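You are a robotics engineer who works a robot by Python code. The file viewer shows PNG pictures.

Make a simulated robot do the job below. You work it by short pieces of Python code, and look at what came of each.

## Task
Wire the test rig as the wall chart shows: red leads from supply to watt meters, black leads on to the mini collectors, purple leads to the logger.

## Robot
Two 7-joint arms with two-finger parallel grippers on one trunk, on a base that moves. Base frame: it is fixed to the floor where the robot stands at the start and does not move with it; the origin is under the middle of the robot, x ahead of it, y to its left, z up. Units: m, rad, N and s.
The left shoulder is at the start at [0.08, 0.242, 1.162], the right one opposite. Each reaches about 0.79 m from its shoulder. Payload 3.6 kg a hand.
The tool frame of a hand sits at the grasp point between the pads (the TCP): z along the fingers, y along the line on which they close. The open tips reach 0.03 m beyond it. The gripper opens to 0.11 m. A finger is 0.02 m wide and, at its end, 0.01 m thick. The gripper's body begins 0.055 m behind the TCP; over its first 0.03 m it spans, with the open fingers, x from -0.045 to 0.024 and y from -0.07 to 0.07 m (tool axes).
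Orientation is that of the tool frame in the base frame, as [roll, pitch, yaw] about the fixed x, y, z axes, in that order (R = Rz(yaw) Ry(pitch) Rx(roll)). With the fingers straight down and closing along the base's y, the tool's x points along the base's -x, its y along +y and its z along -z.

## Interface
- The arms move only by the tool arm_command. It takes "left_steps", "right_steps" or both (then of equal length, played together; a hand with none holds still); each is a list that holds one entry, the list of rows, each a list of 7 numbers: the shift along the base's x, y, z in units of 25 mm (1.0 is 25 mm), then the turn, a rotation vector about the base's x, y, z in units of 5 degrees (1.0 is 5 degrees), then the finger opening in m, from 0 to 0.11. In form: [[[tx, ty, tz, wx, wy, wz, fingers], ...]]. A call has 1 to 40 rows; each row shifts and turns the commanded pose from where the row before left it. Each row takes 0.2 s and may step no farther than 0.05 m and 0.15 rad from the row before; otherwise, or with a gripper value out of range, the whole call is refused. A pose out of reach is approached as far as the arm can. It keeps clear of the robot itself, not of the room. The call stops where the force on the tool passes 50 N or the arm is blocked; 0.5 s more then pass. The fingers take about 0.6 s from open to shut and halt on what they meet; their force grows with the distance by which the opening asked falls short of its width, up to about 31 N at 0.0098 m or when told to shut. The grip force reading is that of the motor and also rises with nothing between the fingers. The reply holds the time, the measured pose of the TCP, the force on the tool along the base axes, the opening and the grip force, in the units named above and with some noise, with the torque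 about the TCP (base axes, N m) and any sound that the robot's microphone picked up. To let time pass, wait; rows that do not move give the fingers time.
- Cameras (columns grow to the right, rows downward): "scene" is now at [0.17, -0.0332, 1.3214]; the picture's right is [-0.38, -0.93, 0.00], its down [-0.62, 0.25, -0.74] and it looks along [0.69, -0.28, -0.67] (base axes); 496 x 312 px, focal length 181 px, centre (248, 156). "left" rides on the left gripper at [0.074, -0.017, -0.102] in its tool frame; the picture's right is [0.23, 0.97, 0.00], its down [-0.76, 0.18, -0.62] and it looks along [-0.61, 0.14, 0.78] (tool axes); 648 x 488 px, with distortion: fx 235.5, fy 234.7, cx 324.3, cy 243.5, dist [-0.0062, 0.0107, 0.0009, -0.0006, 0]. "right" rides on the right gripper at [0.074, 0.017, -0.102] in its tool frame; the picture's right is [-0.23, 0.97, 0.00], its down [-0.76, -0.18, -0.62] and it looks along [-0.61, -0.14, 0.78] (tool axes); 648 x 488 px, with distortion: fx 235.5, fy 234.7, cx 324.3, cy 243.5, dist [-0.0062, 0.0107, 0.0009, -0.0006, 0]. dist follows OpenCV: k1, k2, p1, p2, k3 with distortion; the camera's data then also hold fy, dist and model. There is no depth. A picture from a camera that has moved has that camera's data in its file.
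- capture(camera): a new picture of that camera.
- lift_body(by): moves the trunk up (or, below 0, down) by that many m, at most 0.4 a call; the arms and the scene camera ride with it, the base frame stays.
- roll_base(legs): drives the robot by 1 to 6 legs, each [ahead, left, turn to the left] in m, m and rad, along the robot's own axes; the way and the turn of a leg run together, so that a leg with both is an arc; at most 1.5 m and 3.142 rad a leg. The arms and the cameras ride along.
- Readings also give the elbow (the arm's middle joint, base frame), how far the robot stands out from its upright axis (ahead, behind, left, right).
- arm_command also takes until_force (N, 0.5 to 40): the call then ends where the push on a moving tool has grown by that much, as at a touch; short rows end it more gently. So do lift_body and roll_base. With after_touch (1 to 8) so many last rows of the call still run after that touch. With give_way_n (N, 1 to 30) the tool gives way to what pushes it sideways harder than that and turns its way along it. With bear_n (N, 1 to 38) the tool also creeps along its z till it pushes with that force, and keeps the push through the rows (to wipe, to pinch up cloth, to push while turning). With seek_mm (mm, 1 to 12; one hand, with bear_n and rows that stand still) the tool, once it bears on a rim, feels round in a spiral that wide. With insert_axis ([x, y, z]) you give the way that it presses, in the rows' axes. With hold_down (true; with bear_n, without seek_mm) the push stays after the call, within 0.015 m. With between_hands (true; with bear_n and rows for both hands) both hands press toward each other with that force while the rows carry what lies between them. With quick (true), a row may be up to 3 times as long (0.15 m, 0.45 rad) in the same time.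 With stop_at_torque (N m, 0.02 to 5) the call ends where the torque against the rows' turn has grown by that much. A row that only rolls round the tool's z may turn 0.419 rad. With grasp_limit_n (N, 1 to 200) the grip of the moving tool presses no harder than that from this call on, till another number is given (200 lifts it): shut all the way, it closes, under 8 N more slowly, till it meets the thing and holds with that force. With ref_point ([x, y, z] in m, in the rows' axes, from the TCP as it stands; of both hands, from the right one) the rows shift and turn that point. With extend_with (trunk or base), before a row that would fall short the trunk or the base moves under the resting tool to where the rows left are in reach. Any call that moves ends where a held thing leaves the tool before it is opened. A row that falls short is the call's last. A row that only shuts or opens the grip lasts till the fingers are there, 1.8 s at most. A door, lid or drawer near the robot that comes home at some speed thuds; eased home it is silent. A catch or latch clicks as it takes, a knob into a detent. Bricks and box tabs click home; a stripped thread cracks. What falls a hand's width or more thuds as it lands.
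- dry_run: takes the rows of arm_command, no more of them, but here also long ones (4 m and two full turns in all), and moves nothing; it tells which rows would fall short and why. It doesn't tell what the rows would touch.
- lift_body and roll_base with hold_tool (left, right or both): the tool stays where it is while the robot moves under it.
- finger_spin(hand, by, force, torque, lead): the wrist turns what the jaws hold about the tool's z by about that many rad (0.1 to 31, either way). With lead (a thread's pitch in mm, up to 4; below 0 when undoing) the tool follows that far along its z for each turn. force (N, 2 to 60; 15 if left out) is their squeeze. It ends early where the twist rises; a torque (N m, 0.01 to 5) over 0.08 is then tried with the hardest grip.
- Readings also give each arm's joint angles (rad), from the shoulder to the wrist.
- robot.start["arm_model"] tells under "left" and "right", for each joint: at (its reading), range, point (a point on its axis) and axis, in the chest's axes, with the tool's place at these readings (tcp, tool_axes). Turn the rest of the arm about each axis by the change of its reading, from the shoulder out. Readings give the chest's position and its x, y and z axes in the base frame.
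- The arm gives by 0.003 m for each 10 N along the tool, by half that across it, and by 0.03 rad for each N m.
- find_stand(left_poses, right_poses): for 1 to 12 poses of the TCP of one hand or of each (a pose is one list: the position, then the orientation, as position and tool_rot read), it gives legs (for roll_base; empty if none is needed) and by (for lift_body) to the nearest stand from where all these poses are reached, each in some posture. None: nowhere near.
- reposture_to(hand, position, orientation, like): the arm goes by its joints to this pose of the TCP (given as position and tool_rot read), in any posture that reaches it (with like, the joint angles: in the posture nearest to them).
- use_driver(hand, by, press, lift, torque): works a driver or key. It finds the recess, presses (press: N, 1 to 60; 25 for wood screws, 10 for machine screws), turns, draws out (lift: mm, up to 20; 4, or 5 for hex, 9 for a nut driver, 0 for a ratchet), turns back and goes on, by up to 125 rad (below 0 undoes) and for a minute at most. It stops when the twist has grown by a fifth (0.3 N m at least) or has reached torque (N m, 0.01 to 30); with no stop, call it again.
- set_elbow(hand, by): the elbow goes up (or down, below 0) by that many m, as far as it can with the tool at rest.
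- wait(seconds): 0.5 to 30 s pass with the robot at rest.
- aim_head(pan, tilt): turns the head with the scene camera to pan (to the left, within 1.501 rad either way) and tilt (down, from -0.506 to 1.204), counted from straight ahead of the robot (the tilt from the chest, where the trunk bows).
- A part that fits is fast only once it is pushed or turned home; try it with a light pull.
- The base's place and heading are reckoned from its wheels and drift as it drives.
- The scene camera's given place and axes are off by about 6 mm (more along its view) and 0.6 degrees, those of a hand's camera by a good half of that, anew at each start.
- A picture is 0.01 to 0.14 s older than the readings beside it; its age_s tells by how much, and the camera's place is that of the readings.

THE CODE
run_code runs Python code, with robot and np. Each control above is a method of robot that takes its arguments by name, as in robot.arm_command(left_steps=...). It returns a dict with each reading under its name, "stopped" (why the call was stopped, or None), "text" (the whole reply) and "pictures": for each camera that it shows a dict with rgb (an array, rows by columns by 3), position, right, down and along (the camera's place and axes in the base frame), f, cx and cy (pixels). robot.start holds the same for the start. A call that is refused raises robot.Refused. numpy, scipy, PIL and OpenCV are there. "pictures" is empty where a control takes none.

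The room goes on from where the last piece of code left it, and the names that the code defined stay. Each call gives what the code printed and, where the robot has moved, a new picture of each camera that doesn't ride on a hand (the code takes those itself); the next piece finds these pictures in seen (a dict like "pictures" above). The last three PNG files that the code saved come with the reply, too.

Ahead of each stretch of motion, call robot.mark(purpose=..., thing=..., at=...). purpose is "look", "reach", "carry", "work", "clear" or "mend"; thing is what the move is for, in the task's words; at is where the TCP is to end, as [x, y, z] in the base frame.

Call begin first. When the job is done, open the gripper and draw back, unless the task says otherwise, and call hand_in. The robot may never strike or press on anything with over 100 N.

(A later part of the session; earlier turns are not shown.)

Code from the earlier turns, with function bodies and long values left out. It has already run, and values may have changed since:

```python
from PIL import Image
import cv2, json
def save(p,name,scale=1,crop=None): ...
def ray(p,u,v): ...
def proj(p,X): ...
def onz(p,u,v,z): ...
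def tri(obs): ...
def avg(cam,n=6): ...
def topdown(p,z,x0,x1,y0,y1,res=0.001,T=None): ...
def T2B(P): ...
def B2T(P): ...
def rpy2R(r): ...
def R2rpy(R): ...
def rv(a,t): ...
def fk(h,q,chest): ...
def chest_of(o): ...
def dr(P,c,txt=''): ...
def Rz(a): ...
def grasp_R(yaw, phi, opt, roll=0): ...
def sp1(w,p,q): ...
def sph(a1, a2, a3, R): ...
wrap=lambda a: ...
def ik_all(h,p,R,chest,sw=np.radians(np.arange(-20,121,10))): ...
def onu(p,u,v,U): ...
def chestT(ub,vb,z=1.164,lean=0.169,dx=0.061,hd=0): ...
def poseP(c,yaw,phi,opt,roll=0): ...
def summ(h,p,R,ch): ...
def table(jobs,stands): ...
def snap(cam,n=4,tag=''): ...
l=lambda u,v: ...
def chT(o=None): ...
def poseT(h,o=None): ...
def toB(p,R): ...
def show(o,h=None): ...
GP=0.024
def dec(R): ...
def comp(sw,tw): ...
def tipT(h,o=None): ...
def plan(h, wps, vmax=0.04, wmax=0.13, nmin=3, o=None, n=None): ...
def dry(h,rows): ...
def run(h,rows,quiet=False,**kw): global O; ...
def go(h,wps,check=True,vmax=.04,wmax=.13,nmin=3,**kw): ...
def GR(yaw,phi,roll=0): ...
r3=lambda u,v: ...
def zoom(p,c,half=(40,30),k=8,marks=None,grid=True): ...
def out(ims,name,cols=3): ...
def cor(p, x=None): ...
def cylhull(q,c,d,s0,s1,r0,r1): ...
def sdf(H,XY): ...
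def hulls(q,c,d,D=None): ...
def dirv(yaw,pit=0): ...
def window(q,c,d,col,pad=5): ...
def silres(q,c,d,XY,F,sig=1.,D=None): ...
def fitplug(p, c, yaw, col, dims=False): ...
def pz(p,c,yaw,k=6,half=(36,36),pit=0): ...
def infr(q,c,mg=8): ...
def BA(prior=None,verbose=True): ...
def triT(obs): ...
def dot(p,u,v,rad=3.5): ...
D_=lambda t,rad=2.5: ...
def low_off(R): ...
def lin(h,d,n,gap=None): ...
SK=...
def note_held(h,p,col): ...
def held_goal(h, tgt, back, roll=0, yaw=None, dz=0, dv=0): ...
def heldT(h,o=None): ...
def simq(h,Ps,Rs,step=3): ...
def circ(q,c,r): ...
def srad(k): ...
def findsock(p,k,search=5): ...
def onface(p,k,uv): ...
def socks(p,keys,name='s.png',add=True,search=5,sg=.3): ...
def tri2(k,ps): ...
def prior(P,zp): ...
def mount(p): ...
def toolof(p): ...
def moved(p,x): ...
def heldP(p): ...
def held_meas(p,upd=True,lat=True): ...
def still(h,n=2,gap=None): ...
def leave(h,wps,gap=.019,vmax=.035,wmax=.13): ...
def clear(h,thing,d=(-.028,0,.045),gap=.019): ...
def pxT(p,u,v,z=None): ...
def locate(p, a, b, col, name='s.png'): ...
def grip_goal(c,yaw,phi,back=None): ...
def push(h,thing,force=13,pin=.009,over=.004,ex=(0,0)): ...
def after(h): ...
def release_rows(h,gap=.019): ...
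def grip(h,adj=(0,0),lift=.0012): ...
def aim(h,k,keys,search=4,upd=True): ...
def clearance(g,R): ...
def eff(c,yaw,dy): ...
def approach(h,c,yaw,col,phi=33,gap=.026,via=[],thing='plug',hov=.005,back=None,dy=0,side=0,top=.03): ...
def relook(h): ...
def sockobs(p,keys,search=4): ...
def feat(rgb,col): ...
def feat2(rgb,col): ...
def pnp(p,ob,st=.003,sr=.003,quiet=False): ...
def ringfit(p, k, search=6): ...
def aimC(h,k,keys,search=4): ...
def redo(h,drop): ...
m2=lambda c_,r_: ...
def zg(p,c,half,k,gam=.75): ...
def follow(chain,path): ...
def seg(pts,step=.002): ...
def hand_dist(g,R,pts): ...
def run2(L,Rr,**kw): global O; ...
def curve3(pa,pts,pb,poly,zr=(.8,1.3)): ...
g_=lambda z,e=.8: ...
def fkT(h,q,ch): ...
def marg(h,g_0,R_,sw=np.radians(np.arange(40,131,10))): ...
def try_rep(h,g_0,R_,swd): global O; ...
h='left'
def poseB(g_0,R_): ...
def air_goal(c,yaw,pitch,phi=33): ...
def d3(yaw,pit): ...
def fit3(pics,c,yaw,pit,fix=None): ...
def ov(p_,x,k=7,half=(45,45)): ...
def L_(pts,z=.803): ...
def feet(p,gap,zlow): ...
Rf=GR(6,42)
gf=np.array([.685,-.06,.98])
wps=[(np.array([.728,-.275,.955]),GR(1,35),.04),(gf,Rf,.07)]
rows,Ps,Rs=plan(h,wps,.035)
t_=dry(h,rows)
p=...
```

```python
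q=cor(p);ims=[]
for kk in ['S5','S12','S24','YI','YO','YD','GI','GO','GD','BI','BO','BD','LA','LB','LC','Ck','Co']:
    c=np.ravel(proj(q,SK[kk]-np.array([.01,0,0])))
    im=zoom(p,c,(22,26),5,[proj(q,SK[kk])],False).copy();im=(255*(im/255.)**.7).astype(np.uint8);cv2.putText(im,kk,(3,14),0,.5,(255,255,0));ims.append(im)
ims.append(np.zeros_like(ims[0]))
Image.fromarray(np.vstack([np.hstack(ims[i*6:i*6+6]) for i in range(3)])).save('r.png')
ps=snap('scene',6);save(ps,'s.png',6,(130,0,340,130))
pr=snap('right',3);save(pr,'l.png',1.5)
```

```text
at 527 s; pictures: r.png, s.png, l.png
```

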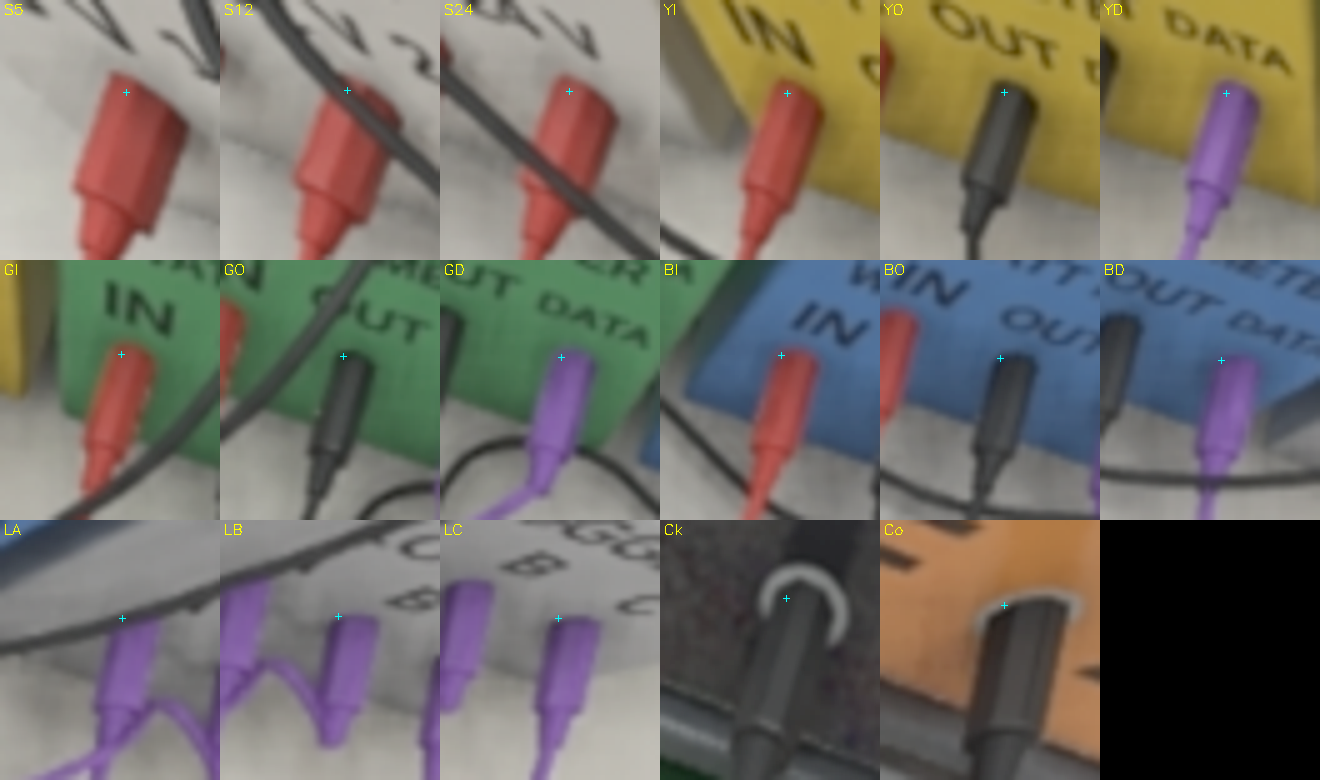

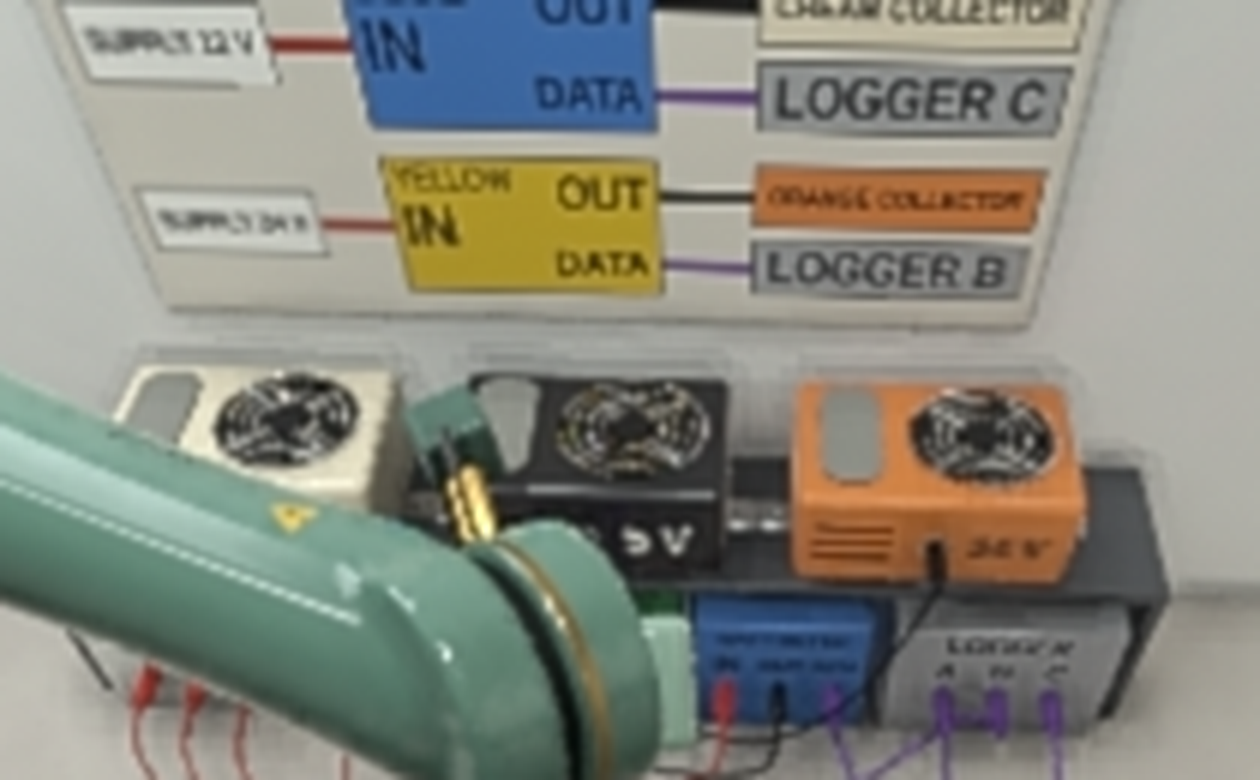

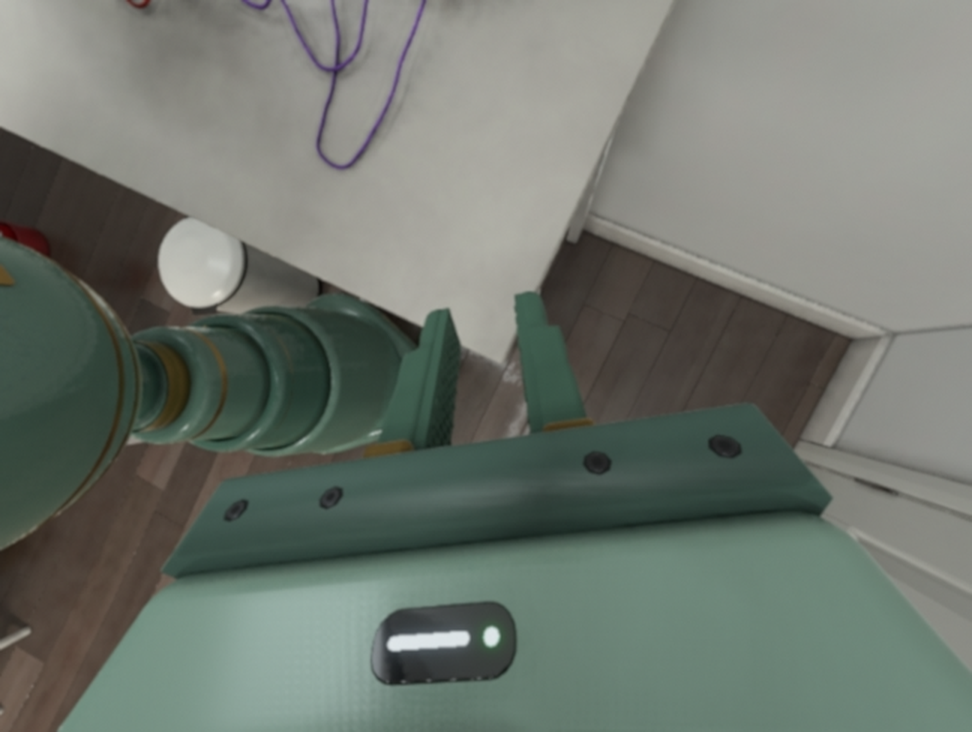

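```python
print(SK['Cc'],SK['Ck'],SK['Co'])
for kk in ['Cc','Ck','Co']:
    print(kk,[np.ravel(proj(q,SK[kk]-np.array([d_,0,0]))).round(1) for d_ in (0,.025,.036,.04)])
out([zoom(p,(80,30),(50,30),8,[proj(q,SK['Cc']-np.array([d_,0,0])) for d_ in (.025,.036)])],'r.png')
g0,R0=tipT(h);print(g0)
for gf in [(.66,.0,1.04),(.66,.05,1.05),(.66,.12,1.03),(.62,.2,1.0),(.64,.15,1.0)]:
    for ph,yw in ((35,20),(35,40),(45,30)):
        print(gf,ph,yw,marg(h,gf,GR(yw,ph)))
```

```text
[0.843  0.1502 0.9357] [ 0.8431 -0.0501  0.9357] [ 0.8431 -0.2504  0.9357]
Cc [array([ 79.5, -88.5]), array([ 68.6, -55.3]), array([ 63.6, -40.7]), array([ 61.8, -35.5])]
Ck [array([350.7,  37.2]), array([343. ,  63.6]), array([339.6,  75.3]), array([338.3,  79.6])]
Co [array([549.4, 118.6]), array([544.2, 143. ]), array([542. , 153.8]), array([541.2, 157.8])]
[ 0.686  -0.0601  0.9805]
(0.66, 0.0, 1.04) 35 20 (80, [1.36, 0.88, -1.34, 2.49, 2.17, -2.84, 0.18], np.float64(0.02))
(0.66, 0.0, 1.04) 35 40 (100, [1.83, 0.74, -1.83, 2.35, 2.16, -2.44, 0.36], np.float64(0.17))
(0.66, 0.0, 1.04) 45 30 (100, [1.78, 0.7, -1.88, 2.45, 2.16, -2.71, 0.53], np.float64(0.06))
(0.66, 0.05, 1.05) 35 20 None
(0.66, 0.05, 1.05) 35 40 (90, [1.64, 0.96, -1.59, 2.45, 2.31, -2.75, 0.44], np.float64(0.07))
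(0.66, 0.05, 1.05) 45 30 None
(0.66, 0.12, 1.03) 35 20 None
(0.66, 0.12, 1.03) 35 40 None
(0.66, 0.12, 1.03) 45 30 None
(0.62, 0.2, 1.0) 35 20 None
(0.62, 0.2, 1.0) 35 40 None
(0.62, 0.2, 1.0) 45 30 None
(0.64, 0.15, 1.0) 35 20 None
(0.64, 0.15, 1.0) 35 40 None
(0.64, 0.15, 1.0) 45 30 None
at 527 s; pictures: r.png
```

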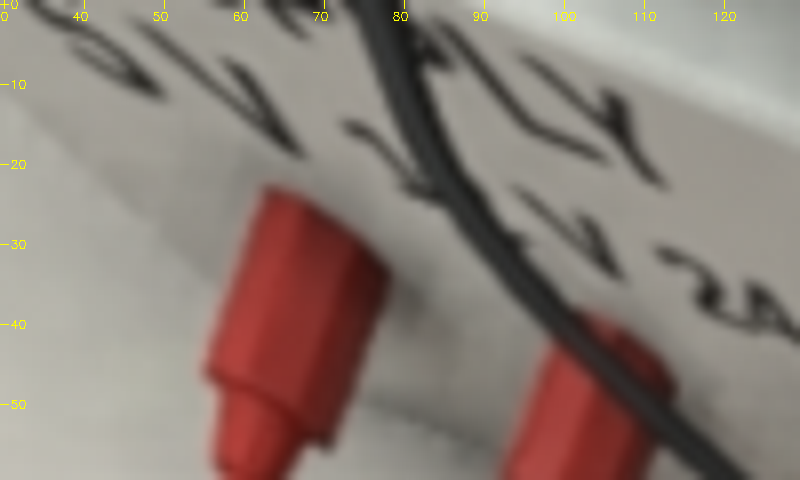

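```python
t0,Rt=toolof(p)
def pred(g,R,X):
    t=np.array(g)-GP*R[:,2];Xl=R.T@(X-t);return np.ravel(proj(q,t0+Rt@Xl)).round(0)
for gf in [(.65,-.04,1.0),(.63,-.04,1.0),(.62,-.06,1.0),(.64,-.02,1.01),(.60,-.06,1.0)]:
    for ph,yw in ((42,30),(45,40),(50,35),(42,45)):
        R=GR(yw,ph);print(gf,ph,yw,marg(h,gf,R),pred(gf,R,SK['Cc']))
```

```text
(0.65, -0.04, 1.0) 42 30 (100, [1.7, 0.55, -1.91, 2.34, 2.04, -2.58, 0.51], np.float64(0.17)) [285. -79.]
(0.65, -0.04, 1.0) 45 40 (110, [1.84, 0.41, -2.06, 2.24, 2.12, -2.44, 0.63], np.float64(0.27)) [333. -43.]
(0.65, -0.04, 1.0) 50 35 (110, [1.81, 0.38, -2.09, 2.28, 2.15, -2.6, 0.74], np.float64(0.23)) [306. -14.]
(0.65, -0.04, 1.0) 42 45 (110, [1.85, 0.43, -2.04, 2.2, 2.15, -2.37, 0.6], np.float64(0.31)) [361. -58.]
(0.63, -0.04, 1.0) 42 30 (100, [1.7, 0.52, -1.92, 2.39, 2.13, -2.65, 0.65], np.float64(0.12)) [299. -93.]
(0.63, -0.04, 1.0) 45 40 (110, [1.84, 0.38, -2.06, 2.29, 2.19, -2.48, 0.74], np.float64(0.22)) [348. -51.]
(0.63, -0.04, 1.0) 50 35 (110, [1.81, 0.34, -2.09, 2.32, 2.24, -2.65, 0.87], np.float64(0.19)) [319. -21.]
(0.63, -0.04, 1.0) 42 45 (110, [1.85, 0.4, -2.04, 2.25, 2.2, -2.4, 0.7], np.float64(0.26)) [378. -67.]
(0.62, -0.06, 1.0) 42 30 (100, [1.7, 0.43, -1.91, 2.35, 2.21, -2.68, 0.74], np.float64(0.16)) [ 289. -120.]
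(0.62, -0.06, 1.0) 45 40 (110, [1.83, 0.3, -2.04, 2.25, 2.24, -2.49, 0.78], np.float64(0.26)) [343. -73.]
(0.62, -0.06, 1.0) 50 35 (120, [1.94, 0.18, -2.18, 2.28, 2.13, -2.34, 0.73], np.float64(0.23)) [312. -39.]
(0.62, -0.06, 1.0) 42 45 (110, [1.85, 0.32, -2.02, 2.22, 2.25, -2.4, 0.74], np.float64(0.3)) [374. -91.]
(0.64, -0.02, 1.01) 42 30 (100, [1.72, 0.61, -1.91, 2.43, 2.09, -2.63, 0.56], np.float64(0.09)) [308. -52.]
(0.64, -0.02, 1.01) 45 40 (110, [1.87, 0.47, -2.06, 2.33, 2.16, -2.48, 0.68], np.float64(0.18)) [351. -18.]
(0.64, -0.02, 1.01) 50 35 (110, [1.83, 0.43, -2.09, 2.37, 2.2, -2.65, 0.81], np.float64(0.14)) [324.   7.]
(0.64, -0.02, 1.01) 42 45 (110, [1.88, 0.48, -2.04, 2.29, 2.18, -2.4, 0.64], np.float64(0.22)) [377. -29.]
(0.6, -0.06, 1.0) 42 30 (110, [1.85, 0.32, -2.05, 2.4, 2.11, -2.4, 0.67], np.float64(0.12)) [ 303. -135.]
(0.6, -0.06, 1.0) 45 40 (110, [1.83, 0.26, -2.04, 2.29, 2.3, -2.51, 0.88], np.float64(0.22)) [357. -81.]
(0.6, -0.06, 1.0) 50 35 (120, [1.93, 0.13, -2.18, 2.32, 2.19, -2.35, 0.82], np.float64(0.19)) [324. -46.]
(0.6, -0.06, 1.0) 42 45 (110, [1.85, 0.28, -2.02, 2.26, 2.3, -2.42, 0.83], np.float64(0.25)) [ 391. -100.]
at 527 s; pictures: none, as the robot has not moved
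```

```python
for gf in [(.66,-.02,1.01),(.65,-.03,1.02),(.64,-.02,1.0),(.66,0.0,1.0)]:
    for ph,yw in ((58,35),(62,40),(66,35),(60,45)):
        R=GR(yw,ph);print(gf,ph,yw,marg(h,gf,R),pred(gf,R,SK['Cc']))
```

```text
(0.66, -0.02, 1.01) 58 35 (120, [1.91, 0.31, -2.25, 2.3, 2.13, -2.57, 0.82], np.float64(0.22)) [307.  54.]
(0.66, -0.02, 1.01) 62 40 (130, [1.99, 0.15, -2.36, 2.22, 2.16, -2.39, 0.81], np.float64(0.2)) [321.  75.]
(0.66, -0.02, 1.01) 66 35 (130, [1.96, 0.13, -2.39, 2.26, 2.17, -2.53, 0.93], np.float64(0.18)) [303.  87.]
(0.66, -0.02, 1.01) 60 45 (130, [2.0, 0.16, -2.34, 2.17, 2.2, -2.34, 0.77], np.float64(0.22)) [339.  71.]
(0.65, -0.03, 1.02) 58 35 (120, [1.93, 0.27, -2.22, 2.3, 2.22, -2.59, 0.87], np.float64(0.21)) [306.  55.]
(0.65, -0.03, 1.02) 62 40 (130, [2.01, 0.11, -2.33, 2.23, 2.23, -2.41, 0.84], np.float64(0.24)) [320.  76.]
(0.65, -0.03, 1.02) 66 35 (130, [1.98, 0.09, -2.36, 2.27, 2.25, -2.55, 0.96], np.float64(0.21)) [301.  88.]
(0.65, -0.03, 1.02) 60 45 (130, [2.03, 0.12, -2.31, 2.18, 2.27, -2.35, 0.8], np.float64(0.25)) [338.  72.]
(0.64, -0.02, 1.0) 58 35 (120, [1.88, 0.25, -2.27, 2.32, 2.19, -2.6, 0.94], np.float64(0.19)) [319.  39.]
(0.64, -0.02, 1.0) 62 40 (130, [1.96, 0.1, -2.37, 2.25, 2.2, -2.4, 0.9], np.float64(0.2)) [334.  62.]
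(0.64, -0.02, 1.0) 66 35 (130, [1.93, 0.07, -2.4, 2.28, 2.23, -2.55, 1.04], np.float64(0.16)) [314.  75.]
(0.64, -0.02, 1.0) 60 45 (130, [1.98, 0.11, -2.35, 2.2, 2.23, -2.34, 0.85], np.float64(0.21)) [353.  59.]
(0.66, 0.0, 1.0) 58 35 (120, [1.89, 0.36, -2.29, 2.33, 2.07, -2.57, 0.83], np.float64(0.18)) [320.  55.]
(0.66, 0.0, 1.0) 62 40 (130, [1.97, 0.2, -2.4, 2.26, 2.1, -2.4, 0.84], np.float64(0.16)) [334.  76.]
(0.66, 0.0, 1.0) 66 35 (130, [1.93, 0.18, -2.43, 2.29, 2.13, -2.55, 0.97], np.float64(0.13)) [315.  87.]
(0.66, 0.0, 1.0) 60 45 (120, [1.87, 0.31, -2.27, 2.21, 2.29, -2.65, 0.97], np.float64(0.22)) [351.  73.]
at 527 s; pictures: none, as the robot has not moved
```

```python
Rf=GR(32,58);gf=np.array([.65,-.035,1.02])
rows,Ps,Rs=plan(h,[(gf,Rf,.08,1)],.03,.11);t_=dry(h,rows);print(len(rows),t_)
if 'every row' in t_:
    robot.mark(purpose='clear',thing='wired test rig',at=T2B(Ps[-1]).tolist())
    run(h,rows)
    p=snap(h,6);q=cor(p);save(p,'l.png',2.2)
    ims=[]
    for kk in ['Cc','Ck','Co']:
        c=np.ravel(proj(q,SK[kk]-np.array([.012,0,0])))
        im=zoom(p,c,(28,32),7,None,False).copy();im=(255*(im/255.)**.7).astype(np.uint8);cv2.putText(im,kk,(3,14),0,.5,(255,255,0));ims.append(im)
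    Image.fromarray(np.hstack(ims)).save('r.png')
```

```text
7 every row is in reach
t=528.7 stopped=None
 left T[ 0.6332 -0.0467  1.0335] F[ 0.1  0.6 -0.4] M[-0.01  0.02  0.01] gap 0.0797 grip 0.1 q[ 1.97  0.24 -2.24  2.33  2.14 -2.51  0.79]
 | left joints allow a turn about the tool's z of: [4.014, -2.443]
at 529 s; pictures: scene, l.png, r.png
```

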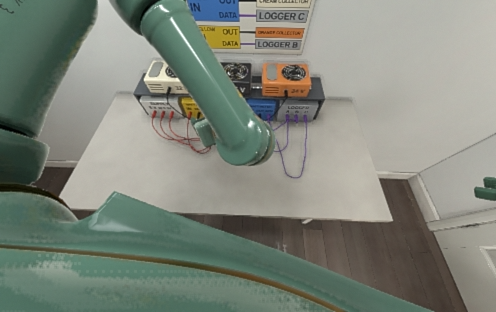

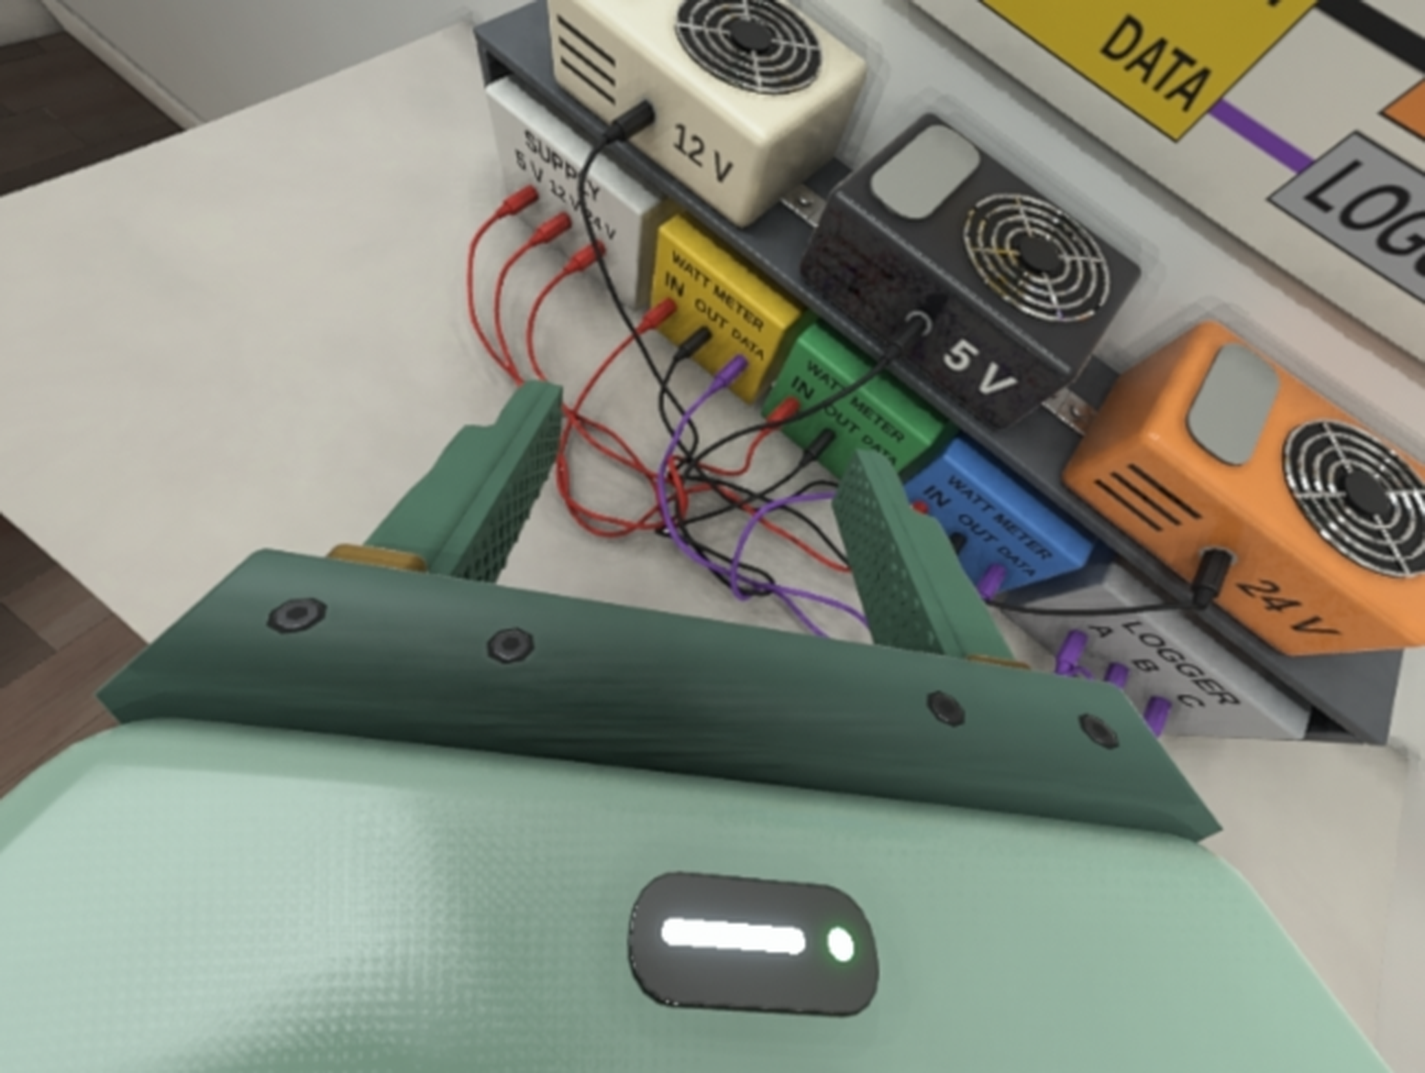

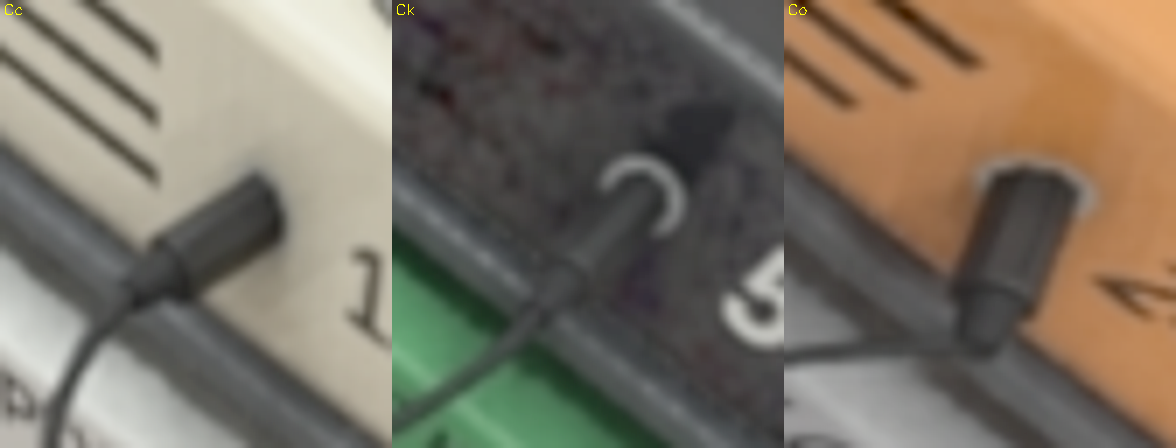

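Request:
hand_in()

```text
Handed in.
```

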